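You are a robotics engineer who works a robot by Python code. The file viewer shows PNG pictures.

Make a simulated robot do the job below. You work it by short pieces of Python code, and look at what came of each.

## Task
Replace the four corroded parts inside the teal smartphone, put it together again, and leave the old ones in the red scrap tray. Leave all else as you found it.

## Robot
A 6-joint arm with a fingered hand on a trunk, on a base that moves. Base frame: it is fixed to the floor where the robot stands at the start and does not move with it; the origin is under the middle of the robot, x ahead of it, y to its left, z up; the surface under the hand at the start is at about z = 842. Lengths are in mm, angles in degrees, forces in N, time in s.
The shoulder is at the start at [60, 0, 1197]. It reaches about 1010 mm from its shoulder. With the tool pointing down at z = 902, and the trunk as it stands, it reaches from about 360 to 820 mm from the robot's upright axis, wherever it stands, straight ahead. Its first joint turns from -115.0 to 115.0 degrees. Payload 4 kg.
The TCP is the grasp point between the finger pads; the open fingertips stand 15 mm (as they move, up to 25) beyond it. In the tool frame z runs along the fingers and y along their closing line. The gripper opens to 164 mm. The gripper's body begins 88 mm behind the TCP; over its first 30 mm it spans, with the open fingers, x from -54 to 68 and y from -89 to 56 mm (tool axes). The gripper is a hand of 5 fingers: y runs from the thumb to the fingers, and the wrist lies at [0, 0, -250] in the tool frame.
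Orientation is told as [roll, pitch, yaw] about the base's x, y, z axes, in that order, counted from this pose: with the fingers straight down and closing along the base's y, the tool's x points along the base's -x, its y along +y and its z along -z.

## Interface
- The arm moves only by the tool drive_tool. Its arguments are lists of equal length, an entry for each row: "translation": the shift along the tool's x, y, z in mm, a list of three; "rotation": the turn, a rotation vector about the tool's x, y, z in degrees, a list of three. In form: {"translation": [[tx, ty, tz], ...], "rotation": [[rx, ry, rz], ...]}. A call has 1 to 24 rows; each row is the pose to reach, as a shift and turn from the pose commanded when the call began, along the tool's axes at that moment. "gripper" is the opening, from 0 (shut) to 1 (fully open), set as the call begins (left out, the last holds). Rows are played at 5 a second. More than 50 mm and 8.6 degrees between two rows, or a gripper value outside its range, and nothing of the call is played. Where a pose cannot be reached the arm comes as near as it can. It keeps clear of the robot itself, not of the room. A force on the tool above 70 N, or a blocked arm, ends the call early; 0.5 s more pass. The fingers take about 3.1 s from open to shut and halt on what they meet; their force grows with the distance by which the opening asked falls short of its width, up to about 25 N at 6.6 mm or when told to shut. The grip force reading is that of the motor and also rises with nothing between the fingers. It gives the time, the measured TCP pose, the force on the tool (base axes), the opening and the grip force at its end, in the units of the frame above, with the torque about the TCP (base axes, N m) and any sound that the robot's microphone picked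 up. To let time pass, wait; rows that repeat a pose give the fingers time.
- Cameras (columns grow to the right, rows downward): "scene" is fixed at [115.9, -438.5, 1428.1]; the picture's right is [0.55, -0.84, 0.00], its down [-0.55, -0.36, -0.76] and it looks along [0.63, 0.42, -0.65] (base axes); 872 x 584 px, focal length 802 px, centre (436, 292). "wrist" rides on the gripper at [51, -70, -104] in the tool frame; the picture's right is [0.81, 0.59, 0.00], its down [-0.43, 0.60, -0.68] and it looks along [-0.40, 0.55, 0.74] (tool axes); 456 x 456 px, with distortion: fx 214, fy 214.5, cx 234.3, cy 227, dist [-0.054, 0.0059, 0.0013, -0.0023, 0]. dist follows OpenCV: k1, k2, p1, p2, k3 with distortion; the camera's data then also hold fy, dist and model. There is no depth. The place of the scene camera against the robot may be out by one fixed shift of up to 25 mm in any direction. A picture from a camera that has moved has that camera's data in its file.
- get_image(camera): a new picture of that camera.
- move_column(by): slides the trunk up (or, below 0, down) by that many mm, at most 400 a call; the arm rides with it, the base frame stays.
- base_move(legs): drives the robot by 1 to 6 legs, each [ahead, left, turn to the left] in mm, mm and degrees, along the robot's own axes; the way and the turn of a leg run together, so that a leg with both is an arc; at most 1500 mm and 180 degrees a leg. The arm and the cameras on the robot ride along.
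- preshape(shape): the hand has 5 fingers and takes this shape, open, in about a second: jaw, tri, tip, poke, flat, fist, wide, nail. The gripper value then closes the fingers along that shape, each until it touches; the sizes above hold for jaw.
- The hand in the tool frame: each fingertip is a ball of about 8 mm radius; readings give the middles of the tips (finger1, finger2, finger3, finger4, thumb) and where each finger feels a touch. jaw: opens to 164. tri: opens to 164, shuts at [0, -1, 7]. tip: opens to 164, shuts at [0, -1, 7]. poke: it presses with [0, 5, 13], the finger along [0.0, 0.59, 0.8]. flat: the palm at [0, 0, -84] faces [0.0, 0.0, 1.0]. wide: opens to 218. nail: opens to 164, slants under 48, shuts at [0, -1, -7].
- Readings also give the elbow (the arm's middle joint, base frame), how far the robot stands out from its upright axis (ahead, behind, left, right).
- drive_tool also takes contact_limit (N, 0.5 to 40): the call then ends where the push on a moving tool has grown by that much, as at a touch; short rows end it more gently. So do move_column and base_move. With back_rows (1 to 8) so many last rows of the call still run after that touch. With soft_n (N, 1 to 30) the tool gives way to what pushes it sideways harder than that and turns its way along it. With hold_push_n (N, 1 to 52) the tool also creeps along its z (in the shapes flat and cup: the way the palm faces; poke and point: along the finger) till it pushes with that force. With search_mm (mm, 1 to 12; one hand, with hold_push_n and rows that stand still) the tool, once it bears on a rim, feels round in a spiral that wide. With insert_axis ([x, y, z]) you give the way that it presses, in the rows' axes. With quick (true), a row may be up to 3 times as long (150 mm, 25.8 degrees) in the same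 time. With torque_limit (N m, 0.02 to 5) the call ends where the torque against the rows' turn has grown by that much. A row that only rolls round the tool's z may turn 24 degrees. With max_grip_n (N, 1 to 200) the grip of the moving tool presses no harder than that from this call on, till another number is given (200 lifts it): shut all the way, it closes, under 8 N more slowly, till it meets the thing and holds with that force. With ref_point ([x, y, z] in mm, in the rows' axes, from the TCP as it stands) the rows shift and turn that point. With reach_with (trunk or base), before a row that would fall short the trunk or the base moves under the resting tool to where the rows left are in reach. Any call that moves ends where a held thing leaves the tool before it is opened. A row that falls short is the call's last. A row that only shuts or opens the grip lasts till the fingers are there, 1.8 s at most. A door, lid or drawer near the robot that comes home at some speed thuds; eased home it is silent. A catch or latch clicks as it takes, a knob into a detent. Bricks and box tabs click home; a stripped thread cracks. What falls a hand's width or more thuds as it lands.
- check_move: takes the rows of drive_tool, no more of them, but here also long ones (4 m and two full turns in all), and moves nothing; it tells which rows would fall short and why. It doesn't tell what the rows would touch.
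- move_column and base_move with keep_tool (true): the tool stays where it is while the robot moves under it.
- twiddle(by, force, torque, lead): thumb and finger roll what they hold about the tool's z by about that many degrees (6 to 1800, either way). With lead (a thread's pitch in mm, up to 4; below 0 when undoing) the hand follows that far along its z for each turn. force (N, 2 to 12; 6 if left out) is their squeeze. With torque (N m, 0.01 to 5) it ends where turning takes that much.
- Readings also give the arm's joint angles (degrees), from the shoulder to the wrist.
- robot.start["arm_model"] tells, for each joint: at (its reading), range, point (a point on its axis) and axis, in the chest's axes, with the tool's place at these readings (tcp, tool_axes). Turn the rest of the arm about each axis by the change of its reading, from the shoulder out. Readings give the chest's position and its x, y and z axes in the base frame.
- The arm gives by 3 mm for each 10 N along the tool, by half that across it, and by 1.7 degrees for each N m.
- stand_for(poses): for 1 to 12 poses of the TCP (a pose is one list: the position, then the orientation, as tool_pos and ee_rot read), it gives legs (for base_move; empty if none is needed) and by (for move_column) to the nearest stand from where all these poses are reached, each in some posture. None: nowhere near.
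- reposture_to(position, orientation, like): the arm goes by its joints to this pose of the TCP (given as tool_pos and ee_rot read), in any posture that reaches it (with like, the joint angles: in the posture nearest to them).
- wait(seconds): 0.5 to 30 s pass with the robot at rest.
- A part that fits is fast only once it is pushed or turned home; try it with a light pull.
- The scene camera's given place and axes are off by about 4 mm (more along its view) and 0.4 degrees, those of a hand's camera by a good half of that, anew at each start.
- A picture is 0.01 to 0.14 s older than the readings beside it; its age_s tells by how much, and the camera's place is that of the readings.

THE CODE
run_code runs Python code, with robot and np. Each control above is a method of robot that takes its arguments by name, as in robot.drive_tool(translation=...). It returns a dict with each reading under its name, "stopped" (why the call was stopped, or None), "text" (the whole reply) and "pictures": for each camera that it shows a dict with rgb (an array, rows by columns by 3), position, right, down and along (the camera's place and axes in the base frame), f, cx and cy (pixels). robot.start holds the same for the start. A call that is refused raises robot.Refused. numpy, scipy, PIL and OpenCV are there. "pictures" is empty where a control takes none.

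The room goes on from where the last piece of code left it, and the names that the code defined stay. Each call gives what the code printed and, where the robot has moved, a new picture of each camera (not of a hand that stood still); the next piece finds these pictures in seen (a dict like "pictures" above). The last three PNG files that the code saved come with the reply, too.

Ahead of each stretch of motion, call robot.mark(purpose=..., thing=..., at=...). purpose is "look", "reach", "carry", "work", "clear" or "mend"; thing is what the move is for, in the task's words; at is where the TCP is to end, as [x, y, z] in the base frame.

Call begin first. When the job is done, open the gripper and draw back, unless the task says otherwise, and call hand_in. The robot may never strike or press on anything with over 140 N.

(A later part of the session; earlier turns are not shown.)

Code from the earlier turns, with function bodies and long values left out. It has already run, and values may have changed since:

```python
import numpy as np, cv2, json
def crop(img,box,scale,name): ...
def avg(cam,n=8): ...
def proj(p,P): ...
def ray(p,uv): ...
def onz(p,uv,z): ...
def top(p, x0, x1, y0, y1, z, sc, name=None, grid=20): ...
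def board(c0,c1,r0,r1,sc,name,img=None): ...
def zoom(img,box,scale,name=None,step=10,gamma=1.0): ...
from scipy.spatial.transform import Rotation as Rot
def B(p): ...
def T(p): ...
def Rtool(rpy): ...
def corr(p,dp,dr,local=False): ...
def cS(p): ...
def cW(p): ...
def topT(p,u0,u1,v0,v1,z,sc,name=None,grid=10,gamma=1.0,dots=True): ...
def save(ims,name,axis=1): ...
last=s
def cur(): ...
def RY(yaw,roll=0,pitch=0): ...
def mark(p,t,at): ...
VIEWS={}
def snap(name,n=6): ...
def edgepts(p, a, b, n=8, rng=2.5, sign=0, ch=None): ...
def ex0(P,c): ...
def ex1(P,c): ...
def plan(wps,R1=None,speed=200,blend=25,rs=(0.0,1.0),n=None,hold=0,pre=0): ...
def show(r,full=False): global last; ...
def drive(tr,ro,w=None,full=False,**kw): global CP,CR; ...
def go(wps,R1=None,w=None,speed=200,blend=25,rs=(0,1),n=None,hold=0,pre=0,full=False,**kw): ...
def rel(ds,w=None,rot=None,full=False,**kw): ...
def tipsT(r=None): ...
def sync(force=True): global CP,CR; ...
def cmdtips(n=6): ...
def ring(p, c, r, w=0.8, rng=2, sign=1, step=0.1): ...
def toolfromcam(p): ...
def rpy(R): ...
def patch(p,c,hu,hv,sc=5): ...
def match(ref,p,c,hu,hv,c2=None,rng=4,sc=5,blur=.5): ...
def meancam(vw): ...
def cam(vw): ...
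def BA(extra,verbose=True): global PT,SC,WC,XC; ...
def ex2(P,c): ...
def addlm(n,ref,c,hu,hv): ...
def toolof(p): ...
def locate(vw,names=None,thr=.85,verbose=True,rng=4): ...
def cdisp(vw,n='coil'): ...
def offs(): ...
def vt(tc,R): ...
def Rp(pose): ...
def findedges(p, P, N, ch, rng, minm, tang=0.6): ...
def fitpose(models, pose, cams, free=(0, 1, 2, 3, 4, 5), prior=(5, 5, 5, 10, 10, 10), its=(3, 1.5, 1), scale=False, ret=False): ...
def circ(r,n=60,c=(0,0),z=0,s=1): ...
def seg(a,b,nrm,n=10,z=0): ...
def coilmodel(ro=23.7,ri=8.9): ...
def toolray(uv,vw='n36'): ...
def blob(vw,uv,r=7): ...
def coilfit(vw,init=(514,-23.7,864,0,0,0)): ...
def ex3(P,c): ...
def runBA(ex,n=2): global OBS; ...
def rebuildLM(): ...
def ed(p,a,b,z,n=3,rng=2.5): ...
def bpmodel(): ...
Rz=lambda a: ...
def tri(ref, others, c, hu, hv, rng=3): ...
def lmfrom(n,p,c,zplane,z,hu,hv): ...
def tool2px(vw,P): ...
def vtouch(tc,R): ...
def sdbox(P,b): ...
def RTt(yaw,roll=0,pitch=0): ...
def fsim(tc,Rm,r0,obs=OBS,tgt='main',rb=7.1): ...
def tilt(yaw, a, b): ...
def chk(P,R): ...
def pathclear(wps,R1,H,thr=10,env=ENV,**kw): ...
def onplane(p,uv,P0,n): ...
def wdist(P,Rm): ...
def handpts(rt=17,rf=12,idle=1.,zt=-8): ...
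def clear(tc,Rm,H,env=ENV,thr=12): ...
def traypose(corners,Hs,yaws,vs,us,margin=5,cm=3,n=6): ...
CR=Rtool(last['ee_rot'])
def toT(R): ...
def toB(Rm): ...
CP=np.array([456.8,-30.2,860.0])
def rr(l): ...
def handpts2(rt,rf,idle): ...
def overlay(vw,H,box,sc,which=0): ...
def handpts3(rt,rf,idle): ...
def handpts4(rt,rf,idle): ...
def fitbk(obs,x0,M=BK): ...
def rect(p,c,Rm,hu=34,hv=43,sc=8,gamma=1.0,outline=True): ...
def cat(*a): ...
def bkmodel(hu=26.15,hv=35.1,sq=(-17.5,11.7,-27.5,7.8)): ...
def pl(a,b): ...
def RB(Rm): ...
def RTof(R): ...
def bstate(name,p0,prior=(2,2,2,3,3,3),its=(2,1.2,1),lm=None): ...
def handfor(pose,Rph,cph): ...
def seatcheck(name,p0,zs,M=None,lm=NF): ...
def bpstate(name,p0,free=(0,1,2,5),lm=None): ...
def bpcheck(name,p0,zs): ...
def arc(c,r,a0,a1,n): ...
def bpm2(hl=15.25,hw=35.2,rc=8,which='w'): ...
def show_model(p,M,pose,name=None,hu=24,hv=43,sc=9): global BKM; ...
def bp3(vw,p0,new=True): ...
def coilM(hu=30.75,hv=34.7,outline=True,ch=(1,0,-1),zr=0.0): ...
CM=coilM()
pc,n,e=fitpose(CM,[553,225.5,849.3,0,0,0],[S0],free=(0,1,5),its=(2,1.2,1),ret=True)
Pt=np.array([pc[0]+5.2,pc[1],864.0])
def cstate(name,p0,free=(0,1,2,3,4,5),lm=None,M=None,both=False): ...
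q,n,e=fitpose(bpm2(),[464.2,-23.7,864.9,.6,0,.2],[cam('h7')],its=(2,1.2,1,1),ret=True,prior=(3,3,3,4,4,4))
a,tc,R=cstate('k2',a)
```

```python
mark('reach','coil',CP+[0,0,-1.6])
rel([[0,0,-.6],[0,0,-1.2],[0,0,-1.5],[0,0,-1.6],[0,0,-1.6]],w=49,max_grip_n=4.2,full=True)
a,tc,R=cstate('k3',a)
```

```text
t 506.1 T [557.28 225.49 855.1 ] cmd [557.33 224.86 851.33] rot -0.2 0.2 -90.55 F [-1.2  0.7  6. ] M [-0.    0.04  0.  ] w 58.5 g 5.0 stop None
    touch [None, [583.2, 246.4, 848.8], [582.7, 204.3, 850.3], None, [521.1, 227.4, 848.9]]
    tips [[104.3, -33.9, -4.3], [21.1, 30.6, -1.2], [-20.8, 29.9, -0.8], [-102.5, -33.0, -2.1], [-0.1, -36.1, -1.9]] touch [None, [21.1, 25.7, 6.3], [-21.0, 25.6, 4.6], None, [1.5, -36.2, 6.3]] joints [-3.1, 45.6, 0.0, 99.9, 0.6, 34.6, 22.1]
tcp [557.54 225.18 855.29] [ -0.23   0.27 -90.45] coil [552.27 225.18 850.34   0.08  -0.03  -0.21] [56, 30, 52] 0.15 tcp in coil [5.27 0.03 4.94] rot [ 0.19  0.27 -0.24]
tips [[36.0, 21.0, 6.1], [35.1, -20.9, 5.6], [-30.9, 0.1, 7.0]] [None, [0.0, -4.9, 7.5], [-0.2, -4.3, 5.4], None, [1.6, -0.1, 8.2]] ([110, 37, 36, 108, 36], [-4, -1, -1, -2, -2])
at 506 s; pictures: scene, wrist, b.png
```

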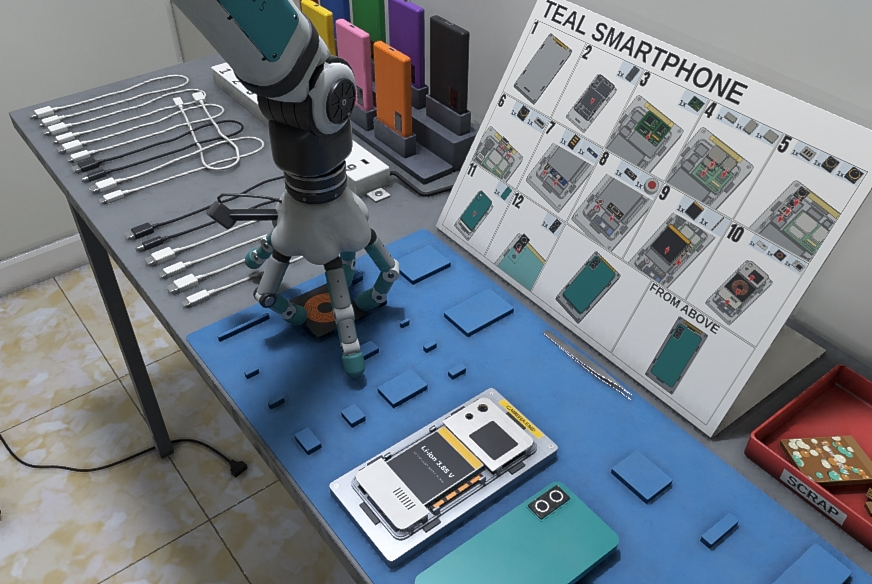

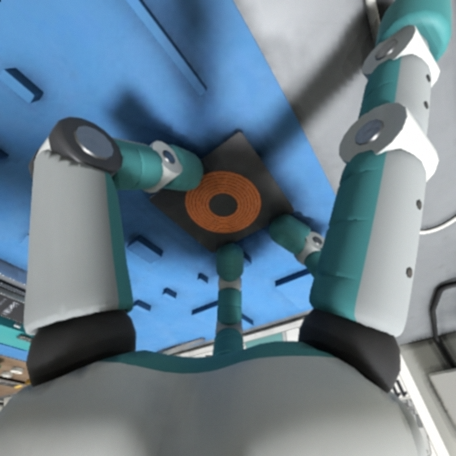

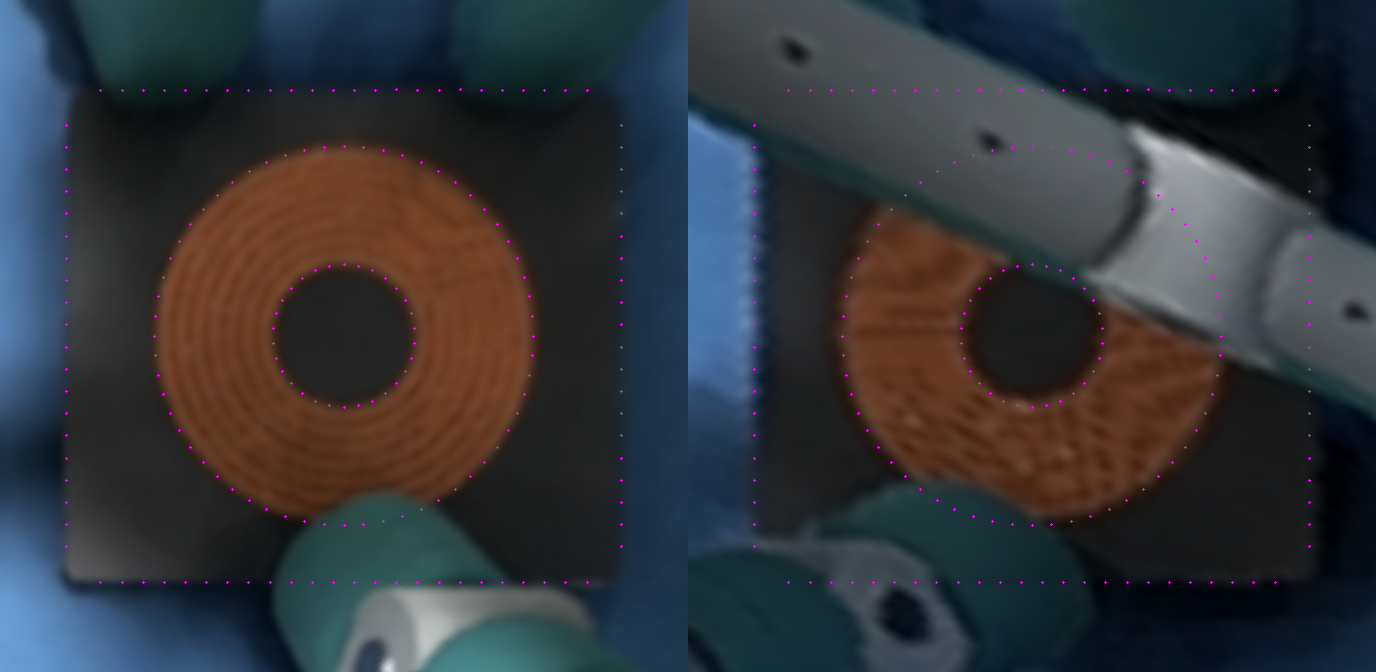

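```python
mark('carry','coil',CP+[0,0,8])
rel([[0,0,z] for z in (1,2,3,4,5,6.3,8)],full=True)
p0=a.copy(); p0[2]+=3.5
a,tc,R=cstate('k4',p0)
```

```text
t 507.9 T [556.77 225.42 860.8 ] cmd [557.33 224.86 859.33] rot -0.2 0.2 -90.45 F [0. 0. 0.] M [-0.01  0.01  0.03] w 58.2 g 4.1 stop None
    touch [None, [583.1, 246.9, 855.0], [582.0, 201.5, 854.9], None, [520.6, 229.5, 854.4]]
    tips [[104.5, -33.0, -3.3], [21.1, 30.6, -1.2], [-21.1, 28.4, -0.8], [-97.1, -32.8, 1.3], [-0.1, -36.1, -1.9]] touch [None, [21.7, 26.2, 5.8], [-23.7, 25.4, 5.7], None, [3.8, -36.2, 6.5]] joints [-3.2, 44.8, 0.0, 100.4, 0.5, 34.8, 22.3]
tcp [556.08 225.47 860.36] [ -0.22   0.27 -90.42] coil [550.64 225.49 855.52  -0.01   0.38  -0.72] [56, 30, 53] 0.14 tcp in coil [5.41 0.05 4.87] rot [ 0.28 -0.16  0.3 ]
tips [[35.9, 21.3, 6.2], [33.9, -20.9, 5.6], [-30.7, -0.3, 6.7]] [None, [0.6, -4.4, 7.0], [-2.6, -3.0, 6.5], None, [3.9, -0.1, 8.4]] ([110, 37, 35, 102, 36], [-3, -1, -1, 1, -2])
at 508 s; pictures: scene, wrist, b.png
```

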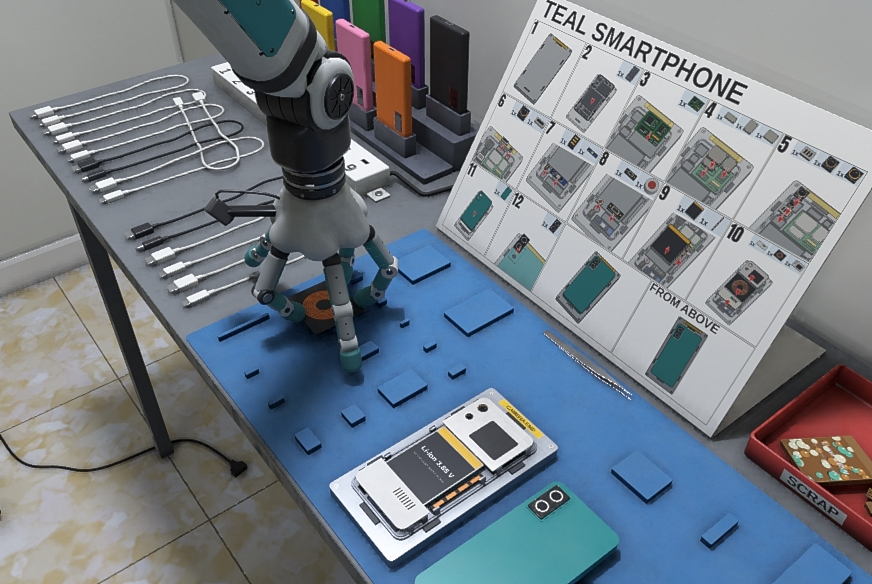

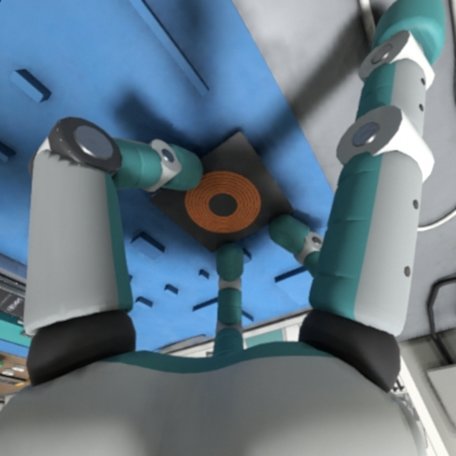

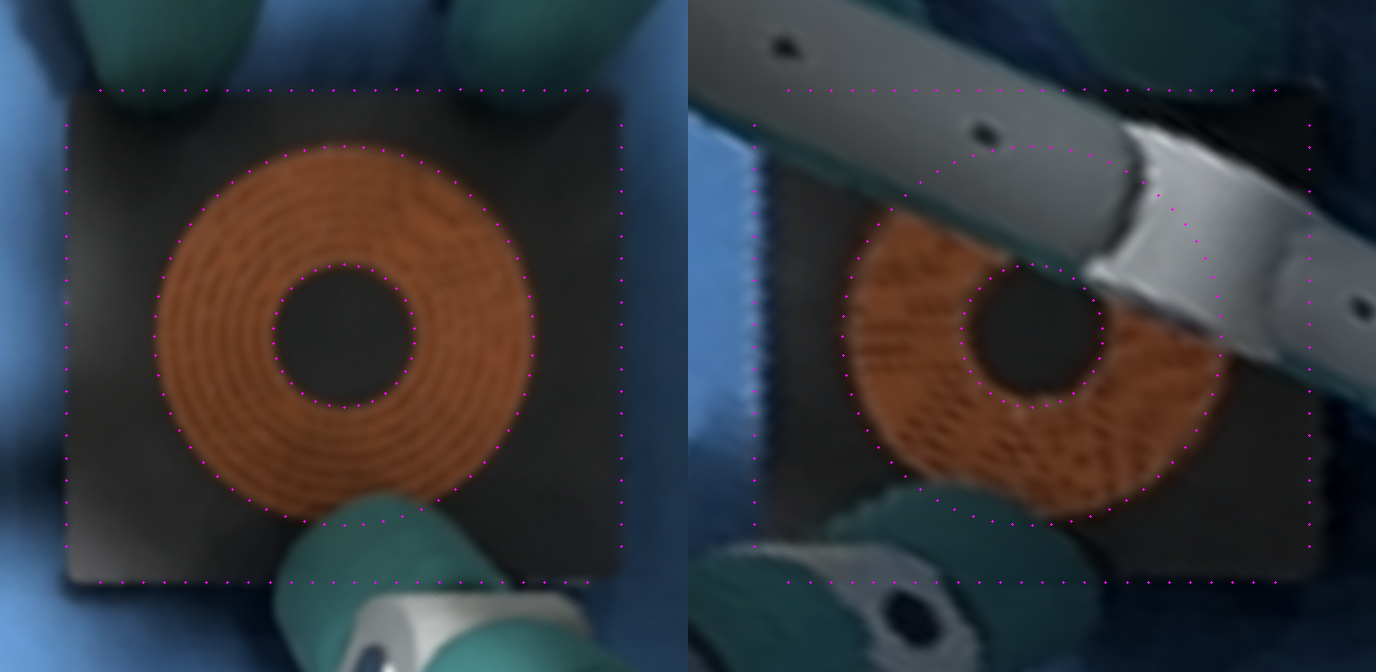

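```python
Pt=np.array([517.6,-23.4,876.3]); mark('carry','coil',Pt)
wps=[CP+[-3,-25,21],Pt+[3,25,6],Pt]
tr,ro=plan(wps,RY(-89.9),speed=140,blend=[20,15],hold=1)
print(len(tr),[(CP+T(CR@t)).round().tolist() for t in tr])
drive(tr,ro,None,True)
def cseat(name,p0,lm=None):
    a,tc,R=cstate(name,p0,lm=lm,M=CM[:2]+[(*CM[2][:2],(0,0,0),10)][:0],free=(0,1,2))
    for z in a[2]+np.array([-1,-.5,0,.5]):
        q=a.copy(); q[2]=z
        w_=fitpose(CM[:2],q,[cam(name)],free=(0,1),its=(2,1.2,1)); b,n,e=fitpose(CM[:2],q,[cS(VIEWS[name][0])],free=(0,1),its=(2,1.2,1),ret=True)
        print(round(z,2),'wrist-ref',(w_[:2]-[511.95,-23.9]).round(2),'scene-ref',(b[:2]-[511.87,-23.95]).round(2),n)
    return a,tc,R
a,tc,R=cseat('k5',np.r_[T(last['tool_pos'])-[5.4,0,4.9],0,0,0]); locate('k5')
```

```text
15 [[557.0, 222.0, 861.0], [556.0, 215.0, 867.0], [554.0, 202.0, 876.0], [551.0, 181.0, 880.0], [547.0, 155.0, 881.0], [542.0, 129.0, 881.0], [538.0, 103.0, 881.0], [534.0, 77.0, 882.0], [529.0, 52.0, 882.0], [525.0, 26.0, 882.0], [521.0, 4.0, 882.0], [519.0, -11.0, 879.0], [518.0, -20.0, 877.0], [518.0, -23.0, 876.0], [518.0, -23.0, 876.0]]
t 511.1 T [516.82 -23.12 877.5 ] cmd [517.6 -23.4 876.3] rot 0.1 0.1 -89.85 F [-0.1  0.2 -0.5] M [ 0.05 -0.02 -0.02] w 58.2 g 4.1 stop None
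    touch [None, [542.6, -1.2, 871.5], [542.8, -45.4, 871.5], None, [481.0, -20.5, 871.0]]
    tips [[104.5, -33.0, -3.3], [21.1, 30.6, -1.2], [-21.1, 28.4, -0.8], [-97.1, -32.8, 1.3], [-0.1, -36.1, -1.9]] touch [None, [21.8, 25.8, 6.1], [-22.4, 25.9, 6.0], None, [2.7, -35.8, 6.4]] joints [24.4, 35.0, 0.0, 116.6, 0.4, 28.3, -5.9]
tcp [517.57 -23.02 877.18] [  0.09   0.12 -89.91] coil [512.5  -23.4  871.85   0.     0.     0.  ] [56, 30] 0.1 tcp in coil [5.07 0.38 5.34] rot [ 0.12 -0.09  0.09]
tips [[35.6, 21.5, 6.7], [33.5, -20.7, 6.2], [-31.0, 0.2, 7.2]] [None, [0.7, -4.8, 7.3], [-1.3, -2.5, 6.8], None, [2.8, 0.3, 8.3]] ([110, 37, 35, 102, 36], [-3, -1, -1, 1, -2])
870.85 wrist-ref [1.08 0.1 ] scene-ref [1.04 0.9 ] [44, 30]
871.35 wrist-ref [0.82 0.3 ] scene-ref [0.81 0.59] [44, 30]
871.85 wrist-ref [0.56 0.51] scene-ref [0.58 0.29] [44, 30]
872.35 wrist-ref [0.28 0.72] scene-ref [ 0.35 -0.02] [44, 30]
k5 tool [517.57 -23.02 877.18] [  0.09   0.12 -89.91] corr [ 0.72  0.01 -0.56  0.04 -0.11 -0.03] [('padD', 0.98, [-0.2, -0.5]), ('clampN2', 0.99, [-0.1, 0.2]), ('clampL2', 0.99, [0.1, 0.2]), ('scrNL', 0.97, [0.0, -0.2]), ('clampL3', 0.99, [-0.1, 0.2]), ('clampNB', 0.86, [0.2, -0.1])]
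at 511 s; pictures: scene, wrist, b.png
```

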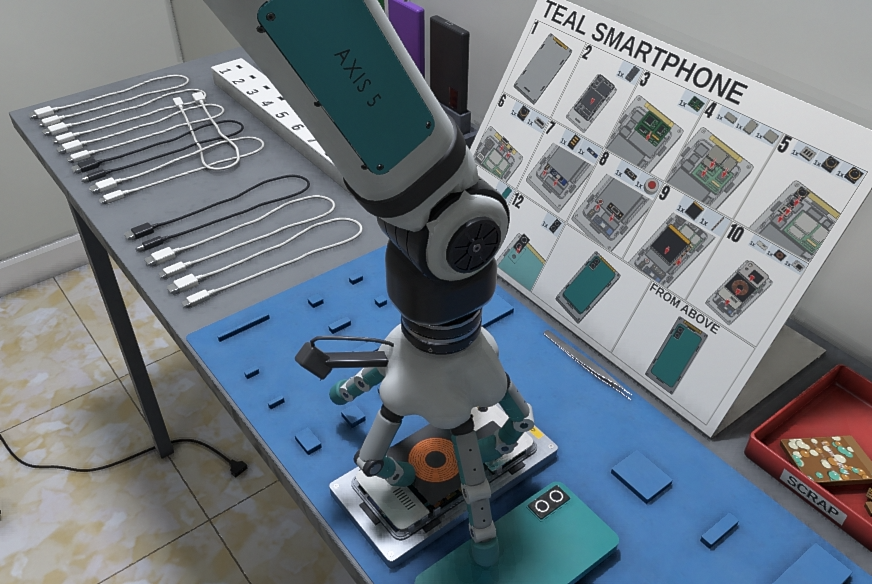

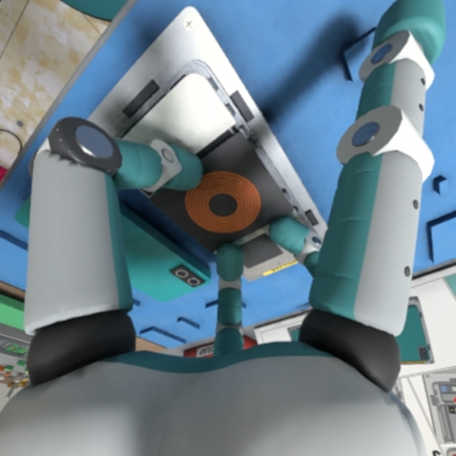

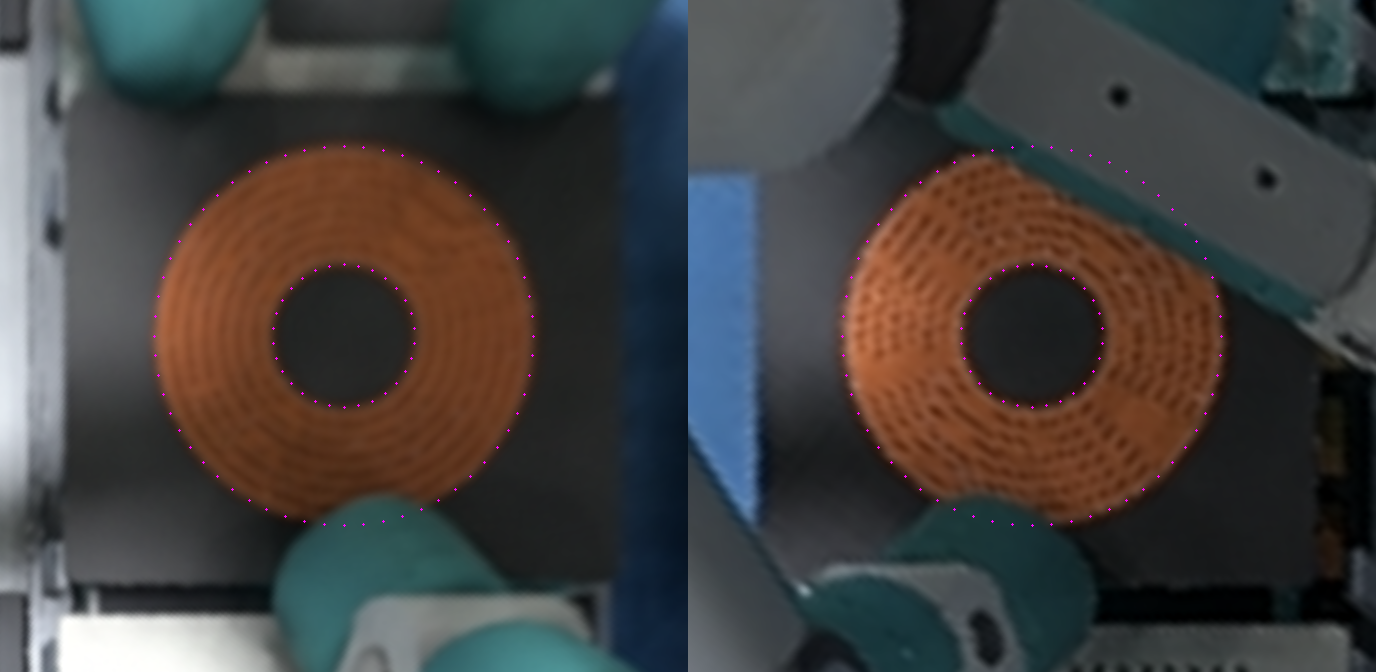

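```python
mark('carry','coil',CP+[-.5,-.4,-5.8])
rel([[-.3,-.3,-1.8],[-.5,-.4,-3.4],[-.5,-.4,-4.5],[-.5,-.4,-5.3],[-.5,-.4,-5.8],[-.5,-.4,-5.8]],rot=[[0,0,.1]]*6,contact_limit=4,full=True)
a,tc,R=cseat('k6',np.r_[T(last['tool_pos'])-[4.6,0.2,5.6],0,0,0])
```

```text
t 512.4 T [517.68 -24.09 872.3 ] cmd [517.1 -23.8 870.5] rot 0.0 0.1 -89.95 F [-0.6 -0.3  1.1] M [ 0.02 -0.02 -0.01] w 58.2 g 4.5 stop None
    touch [None, [544.0, -4.1, 866.4], [543.6, -47.1, 866.4], None, [481.4, -21.2, 866.7]]
    tips [[104.5, -33.0, -3.3], [21.1, 30.6, -1.2], [-21.1, 28.4, -0.8], [-97.1, -32.8, 1.3], [-0.1, -36.1, -1.9]] touch [None, [20.0, 26.3, 5.9], [-23.0, 25.9, 5.9], None, [2.9, -36.3, 5.6]] joints [24.5, 35.6, 0.0, 116.5, 0.4, 27.6, -5.9]
tcp [517.12 -24.04 872.15] [  0.13   0.1  -89.95] coil [512.03 -24.41 866.79   0.     0.     0.  ] [56, 30] 0.11 tcp in coil [5.09 0.38 5.35] rot [ 0.1  -0.13  0.05]
tips [[35.7, 21.5, 6.7], [33.5, -20.7, 6.2], [-31.0, 0.2, 7.2]] [None, [-1.1, -4.3, 7.1], [-1.9, -2.5, 6.7], None, [3.0, -0.2, 7.5]] ([110, 37, 35, 102, 36], [-3, -1, -1, 1, -2])
865.79 wrist-ref [ 0.6  -0.92] scene-ref [0.55 0.04] [44, 30]
866.29 wrist-ref [ 0.34 -0.72] scene-ref [ 0.33 -0.26] [44, 30]
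866.79 wrist-ref [ 0.08 -0.51] scene-ref [ 0.1  -0.57] [44, 30]
867.29 wrist-ref [-0.2 -0.3] scene-ref [-0.13 -0.87] [44, 30]
at 512 s; pictures: scene, wrist, b.png
```

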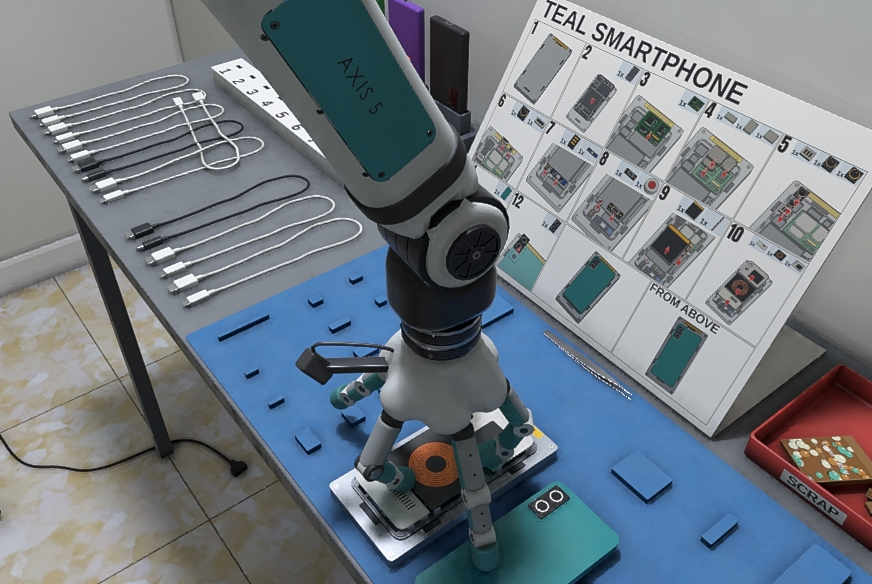

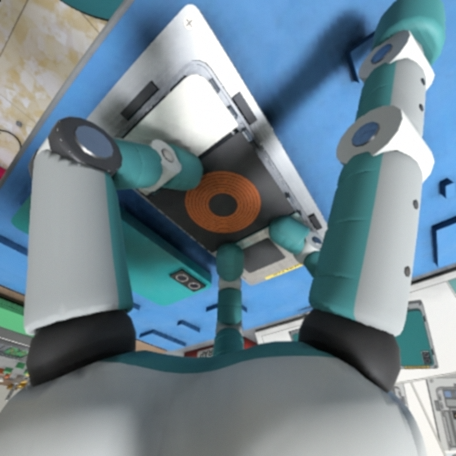

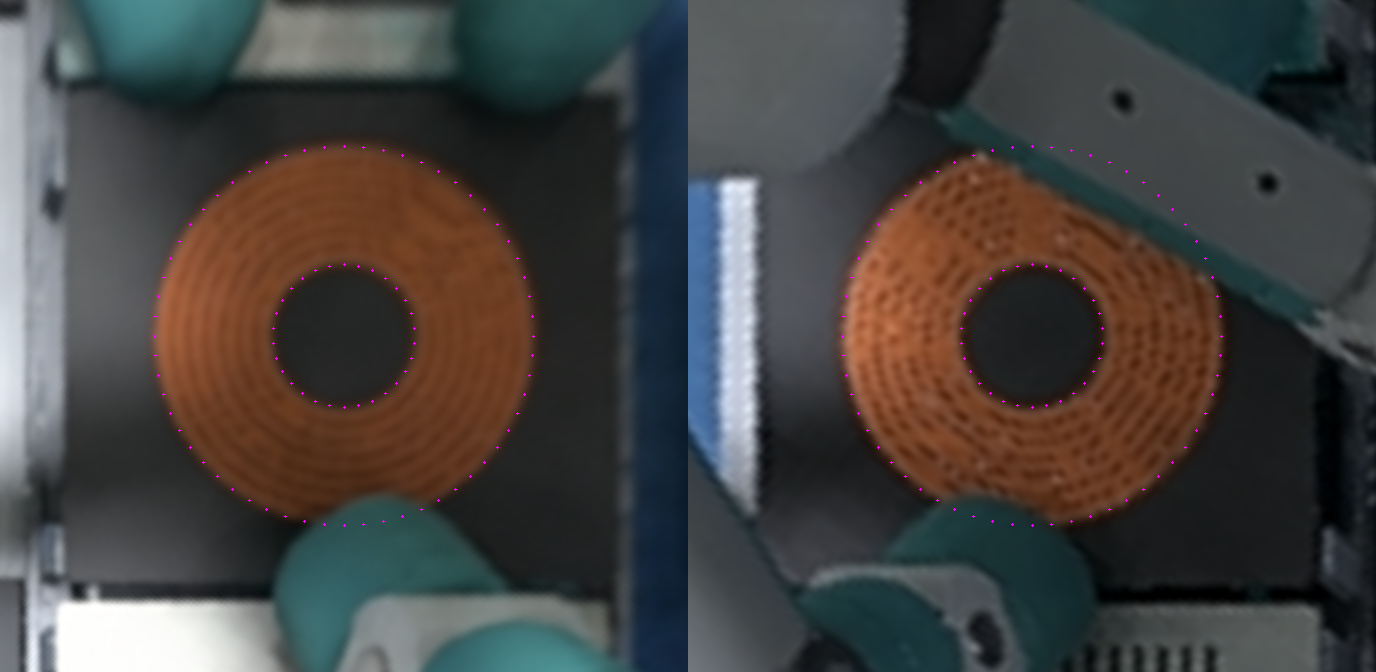

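```python
mark('work','coil',CP+[0,.5,-1.6])
rel([[0,.4,-.4],[0,.5,-.9],[0,.5,-1.4],[0,.5,-1.7],[0,.5,-1.7],[0,.5,-1.7]],contact_limit=6,full=True)
a,tc,R=cseat('k7',np.r_[T(last['tool_pos'])-[5.4,0.4,5.5],0,0,0])
```

```text
t 513.8 T [518.59 -22.72 871.1 ] cmd [517.1 -23.3 868.8] rot 0.4 0.2 -89.95 F [0.5 0.4 4.7] M [ 0.01 -0.11 -0.03] w 58.0 g 3.8 stop None
    {'mean force': [0.1, -0.51, 4.28]}
    touch [None, [546.9, -4.1, 866.0], [544.1, -43.6, 864.6], None, [482.9, -25.4, 864.8]]
    tips [[104.5, -33.0, -3.3], [19.9, 29.0, -0.3], [-21.0, 28.7, -2.3], [-97.1, -32.8, 1.3], [0.1, -36.4, -1.5]] touch [None, [18.6, 28.3, 5.4], [-20.9, 25.5, 6.6], None, [-2.7, -35.7, 6.0]] joints [24.5, 35.7, 0.0, 116.6, 0.5, 27.3, -6.0]
tcp [517.42 -23.51 871.86] [  0.26   0.05 -90.01] coil [511.97 -23.94 866.73   0.     0.     0.  ] [56, 30] 0.15 tcp in coil [5.45 0.44 5.13] rot [ 0.05 -0.26 -0.01]
tips [[34.4, 20.3, 5.6], [34.1, -20.6, 7.6], [-31.0, 0.5, 6.5]] [None, [-1.3, -0.7, 5.7], [0.1, -3.2, 8.9], None, [-2.8, 0.7, 7.5]] ([110, 35, 36, 102, 36], [-3, 0, -2, 1, -2])
865.73 wrist-ref [ 0.53 -0.48] scene-ref [0.3  0.06] [43, 30]
866.23 wrist-ref [ 0.28 -0.25] scene-ref [ 0.08 -0.25] [43, 30]
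866.73 wrist-ref [ 0.01 -0.04] scene-ref [-0.16 -0.57] [43, 30]
867.23 wrist-ref [-0.24  0.18] scene-ref [-0.37 -0.87] [43, 30]
at 514 s; pictures: scene, wrist, b.png
```

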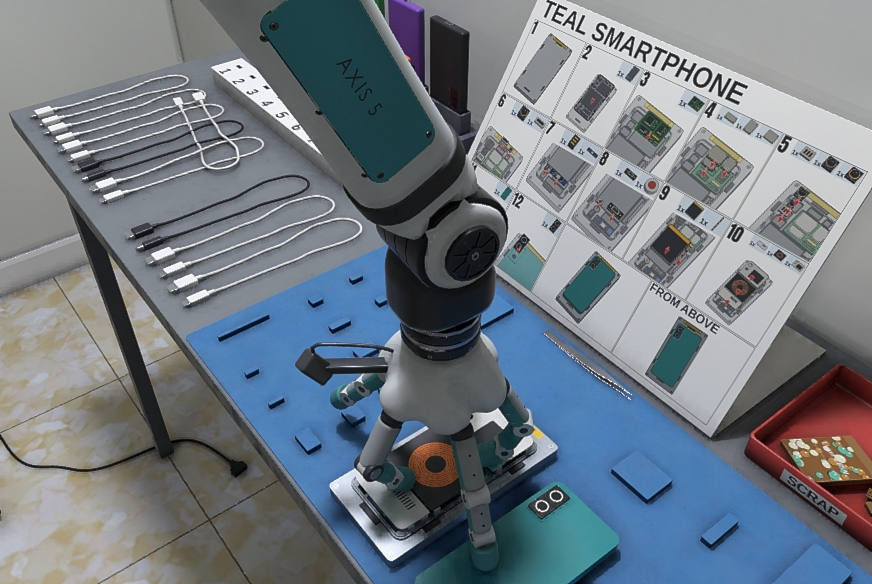

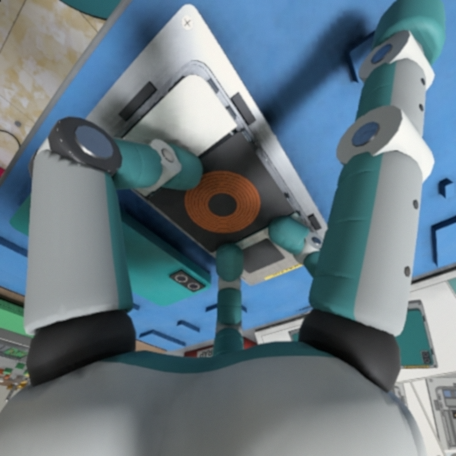

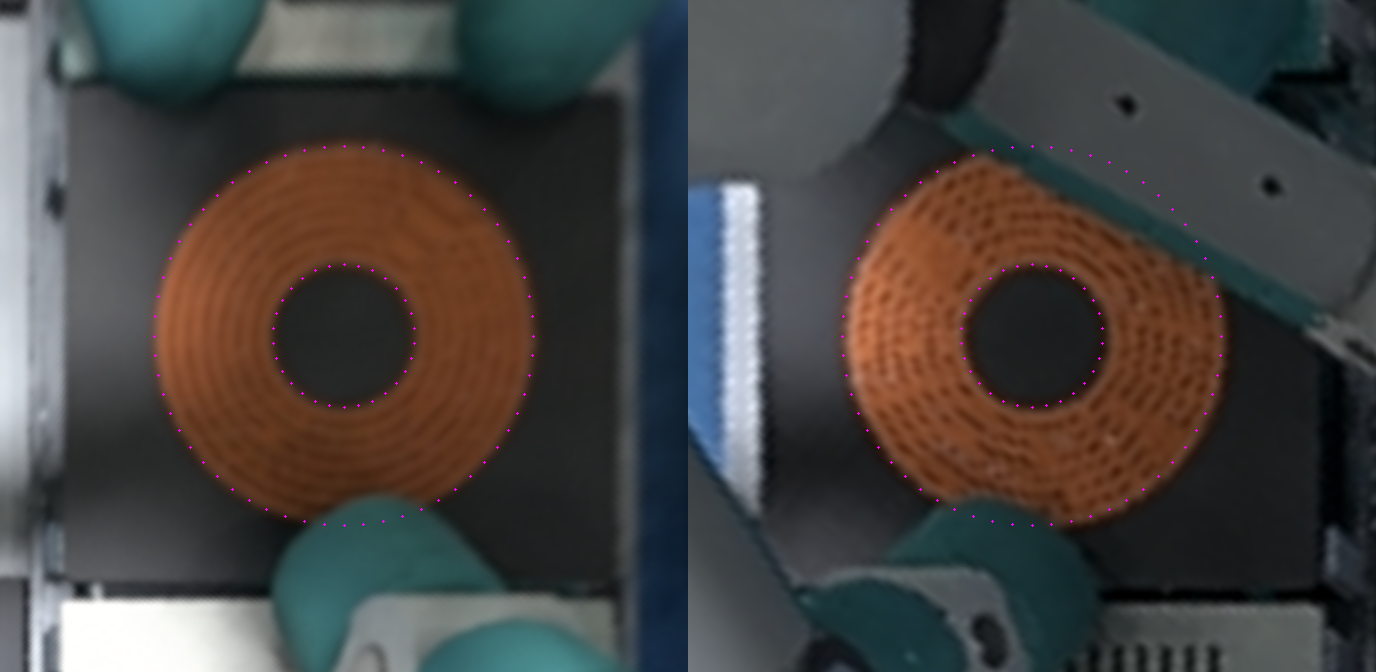

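```python
mark('clear','coil',CP+[0,0,13])
rel([[-.1,.2,2.2],[-.2,.3,3.2]],full=True)
rel([[0,0,1.2],[0,0,3],[0,0,6],[0,0,10]],w=61.3,full=True)
a,tc,R=cseat('k8',np.array([511.9,-24,866,0,0,0]))
```

```text
t 514.4 T [517.23 -22.77 872.9 ] cmd [516.9 -23.  872. ] rot 0.1 0.2 -89.95 F [0.8 0.8 0. ] M [0.01 0.   0.02] w 58.4 g 4.7 stop None
    touch [None, [543.9, -1.1, 867.0], [543.3, -46.0, 866.5], None, [481.2, -20.2, 866.5]]
    tips [[104.5, -33.0, -3.3], [19.9, 29.0, -0.3], [-21.0, 28.7, -2.3], [-97.1, -32.8, 1.3], [-0.4, -35.2, -2.2]] touch [None, [21.6, 26.7, 6.0], [-23.3, 26.0, 6.4], None, [2.6, -36.0, 6.3]] joints [24.4, 35.6, 0.0, 116.5, 0.3, 27.7, -5.8]
t 515.7 T [516.53 -23.22 883.  ] cmd [516.9 -23.  882. ] rot 0.1 0.2 -89.95 F [-0.1 -0.3  0.9] M [ 0.02 -0.    0.01] w 61.5 g 0.1 stop None
    tips [[109.2, -34.4, -6.5], [23.4, 32.4, 1.0], [-23.1, 30.8, 1.5], [-112.0, -36.0, -10.4], [0.0, -38.6, 0.4]] touch None joints [24.4, 34.1, 0.0, 116.9, 0.3, 28.9, -5.8]
tcp [516.9  -23.51 882.94] [  0.03  -0.01 -90.04] coil [511.93 -24.13 865.65   0.     0.     0.  ] [57, 30] 0.11 tcp in coil [ 4.97  0.61 17.29] rot [-0.01 -0.03 -0.04]
tips [[37.4, 24.0, 16.4], [35.8, -22.5, 15.9], [-33.6, 0.6, 16.9]] [None, None, None, None, None] ([114, 40, 38, 118, 39], [-6, 1, 2, -10, 0])
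864.65 wrist-ref [ 0.45 -0.61] scene-ref [0.58 0.68] [48, 30]
865.15 wrist-ref [ 0.22 -0.43] scene-ref [0.35 0.37] [48, 30]
865.65 wrist-ref [-0.02 -0.23] scene-ref [0.14 0.07] [48, 30]
866.15 wrist-ref [-0.26 -0.04] scene-ref [-0.1  -0.24] [48, 30]
at 516 s; pictures: scene, wrist, b.png
```

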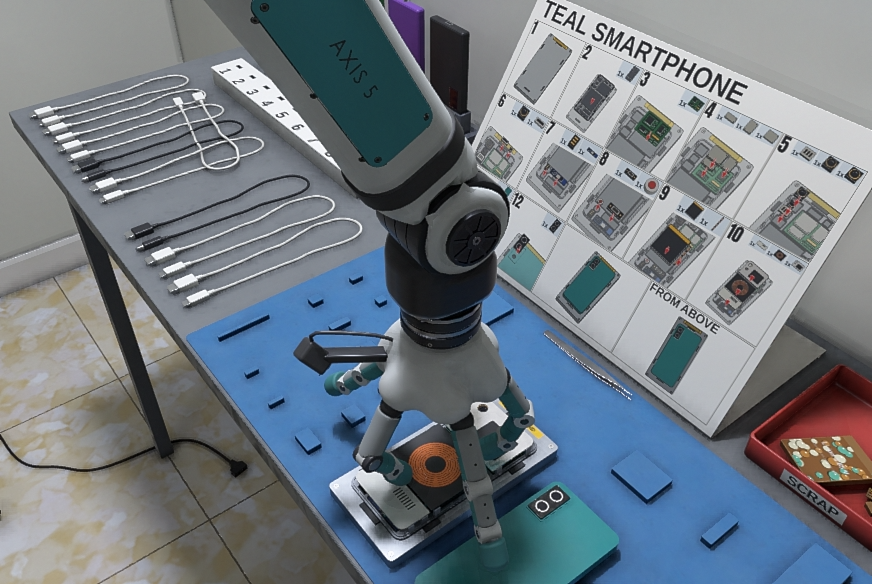

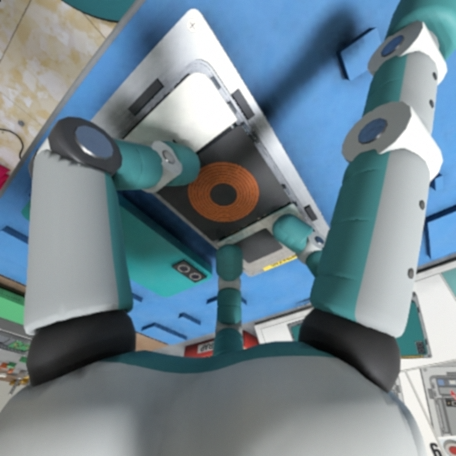

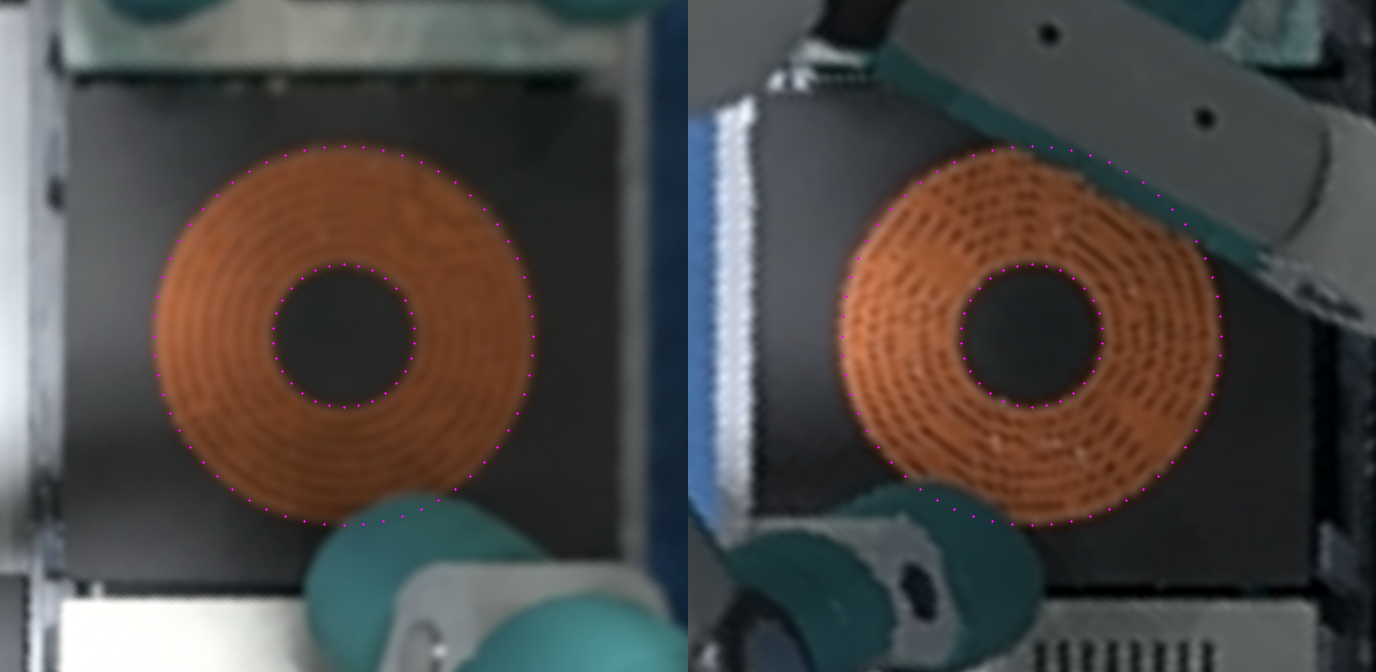

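```python
mark('work','coil',[512.5,-23.6,863])
d=np.array([512.6,-23.6,0])-CP*[1,1,0]
rel([[d[0]*.5,d[1]*.5,-3],[d[0],d[1],-8],[d[0],d[1],-12.5],[d[0],d[1],-15],[d[0],d[1],-16.5],[d[0],d[1],-18],[d[0],d[1],-19.3],[d[0],d[1],-20.5],[d[0],d[1],-20.5]],w=33,max_grip_n=12,contact_limit=9,full=True)
a,tc,R=cseat('k9',np.array([511.9,-24,865,0,0,0]))
```

```text
t 518.2 T [512.68 -24.01 864.8 ] cmd [512.62 -24.   863.63] rot 0.1 0.2 -89.95 F [ 0.4 -0.1  3.9] M [-0.01  0.01  0.01] w 32.4 g 0.0 stop stopped in row 9: the held thing left the tool; the commanded pose is now the measured one
    {'heard': 'snap', 'stopped in row 9': 'the held thing left the tool; the commanded pose is now the measured one'}
    touch [None, [531.9, -10.5, 865.1], [531.3, -38.4, 865.0], None, [489.9, -23.4, 865.4]]
    tips [[109.5, -36.3, -9.4], [14.0, 19.0, -7.8], [-13.9, 19.2, -9.2], [-112.8, -36.6, -11.4], [0.3, -22.6, -7.5]] touch [None, [13.5, 19.2, -0.2], [-14.4, 18.6, -0.2], None, [0.6, -22.8, -0.6]] joints [24.5, 36.4, 0.0, 117.1, 0.3, 26.3, -5.9]
tcp [512.5  -23.55 864.59] [  0.08  -0.06 -89.93] coil [512.06 -24.06 864.88   0.     0.     0.  ] [33, 30] 0.12 tcp in coil [ 0.44  0.52 -0.29] rot [-0.06 -0.08  0.07]
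tips [[19.4, 14.6, 7.5], [19.6, -13.3, 8.9], [-22.2, 0.8, 7.2]] [None, [-0.5, 0.2, 7.6], [-0.5, -0.6, 9.0], None, [0.3, -0.2, 6.9]] ([115, 24, 24, 119, 23], [-9, -8, -9, -11, -8])
863.88 wrist-ref [ 0.69 -0.55] scene-ref [0.36 0.48] [25, 30]
864.38 wrist-ref [ 0.4  -0.37] scene-ref [0.13 0.16] [25, 30]
864.88 wrist-ref [ 0.11 -0.16] scene-ref [-0.08 -0.13] [25, 30]
865.38 wrist-ref [-0.17  0.07] scene-ref [-0.31 -0.43] [25, 30]
at 518 s; pictures: scene, wrist, b.png
```

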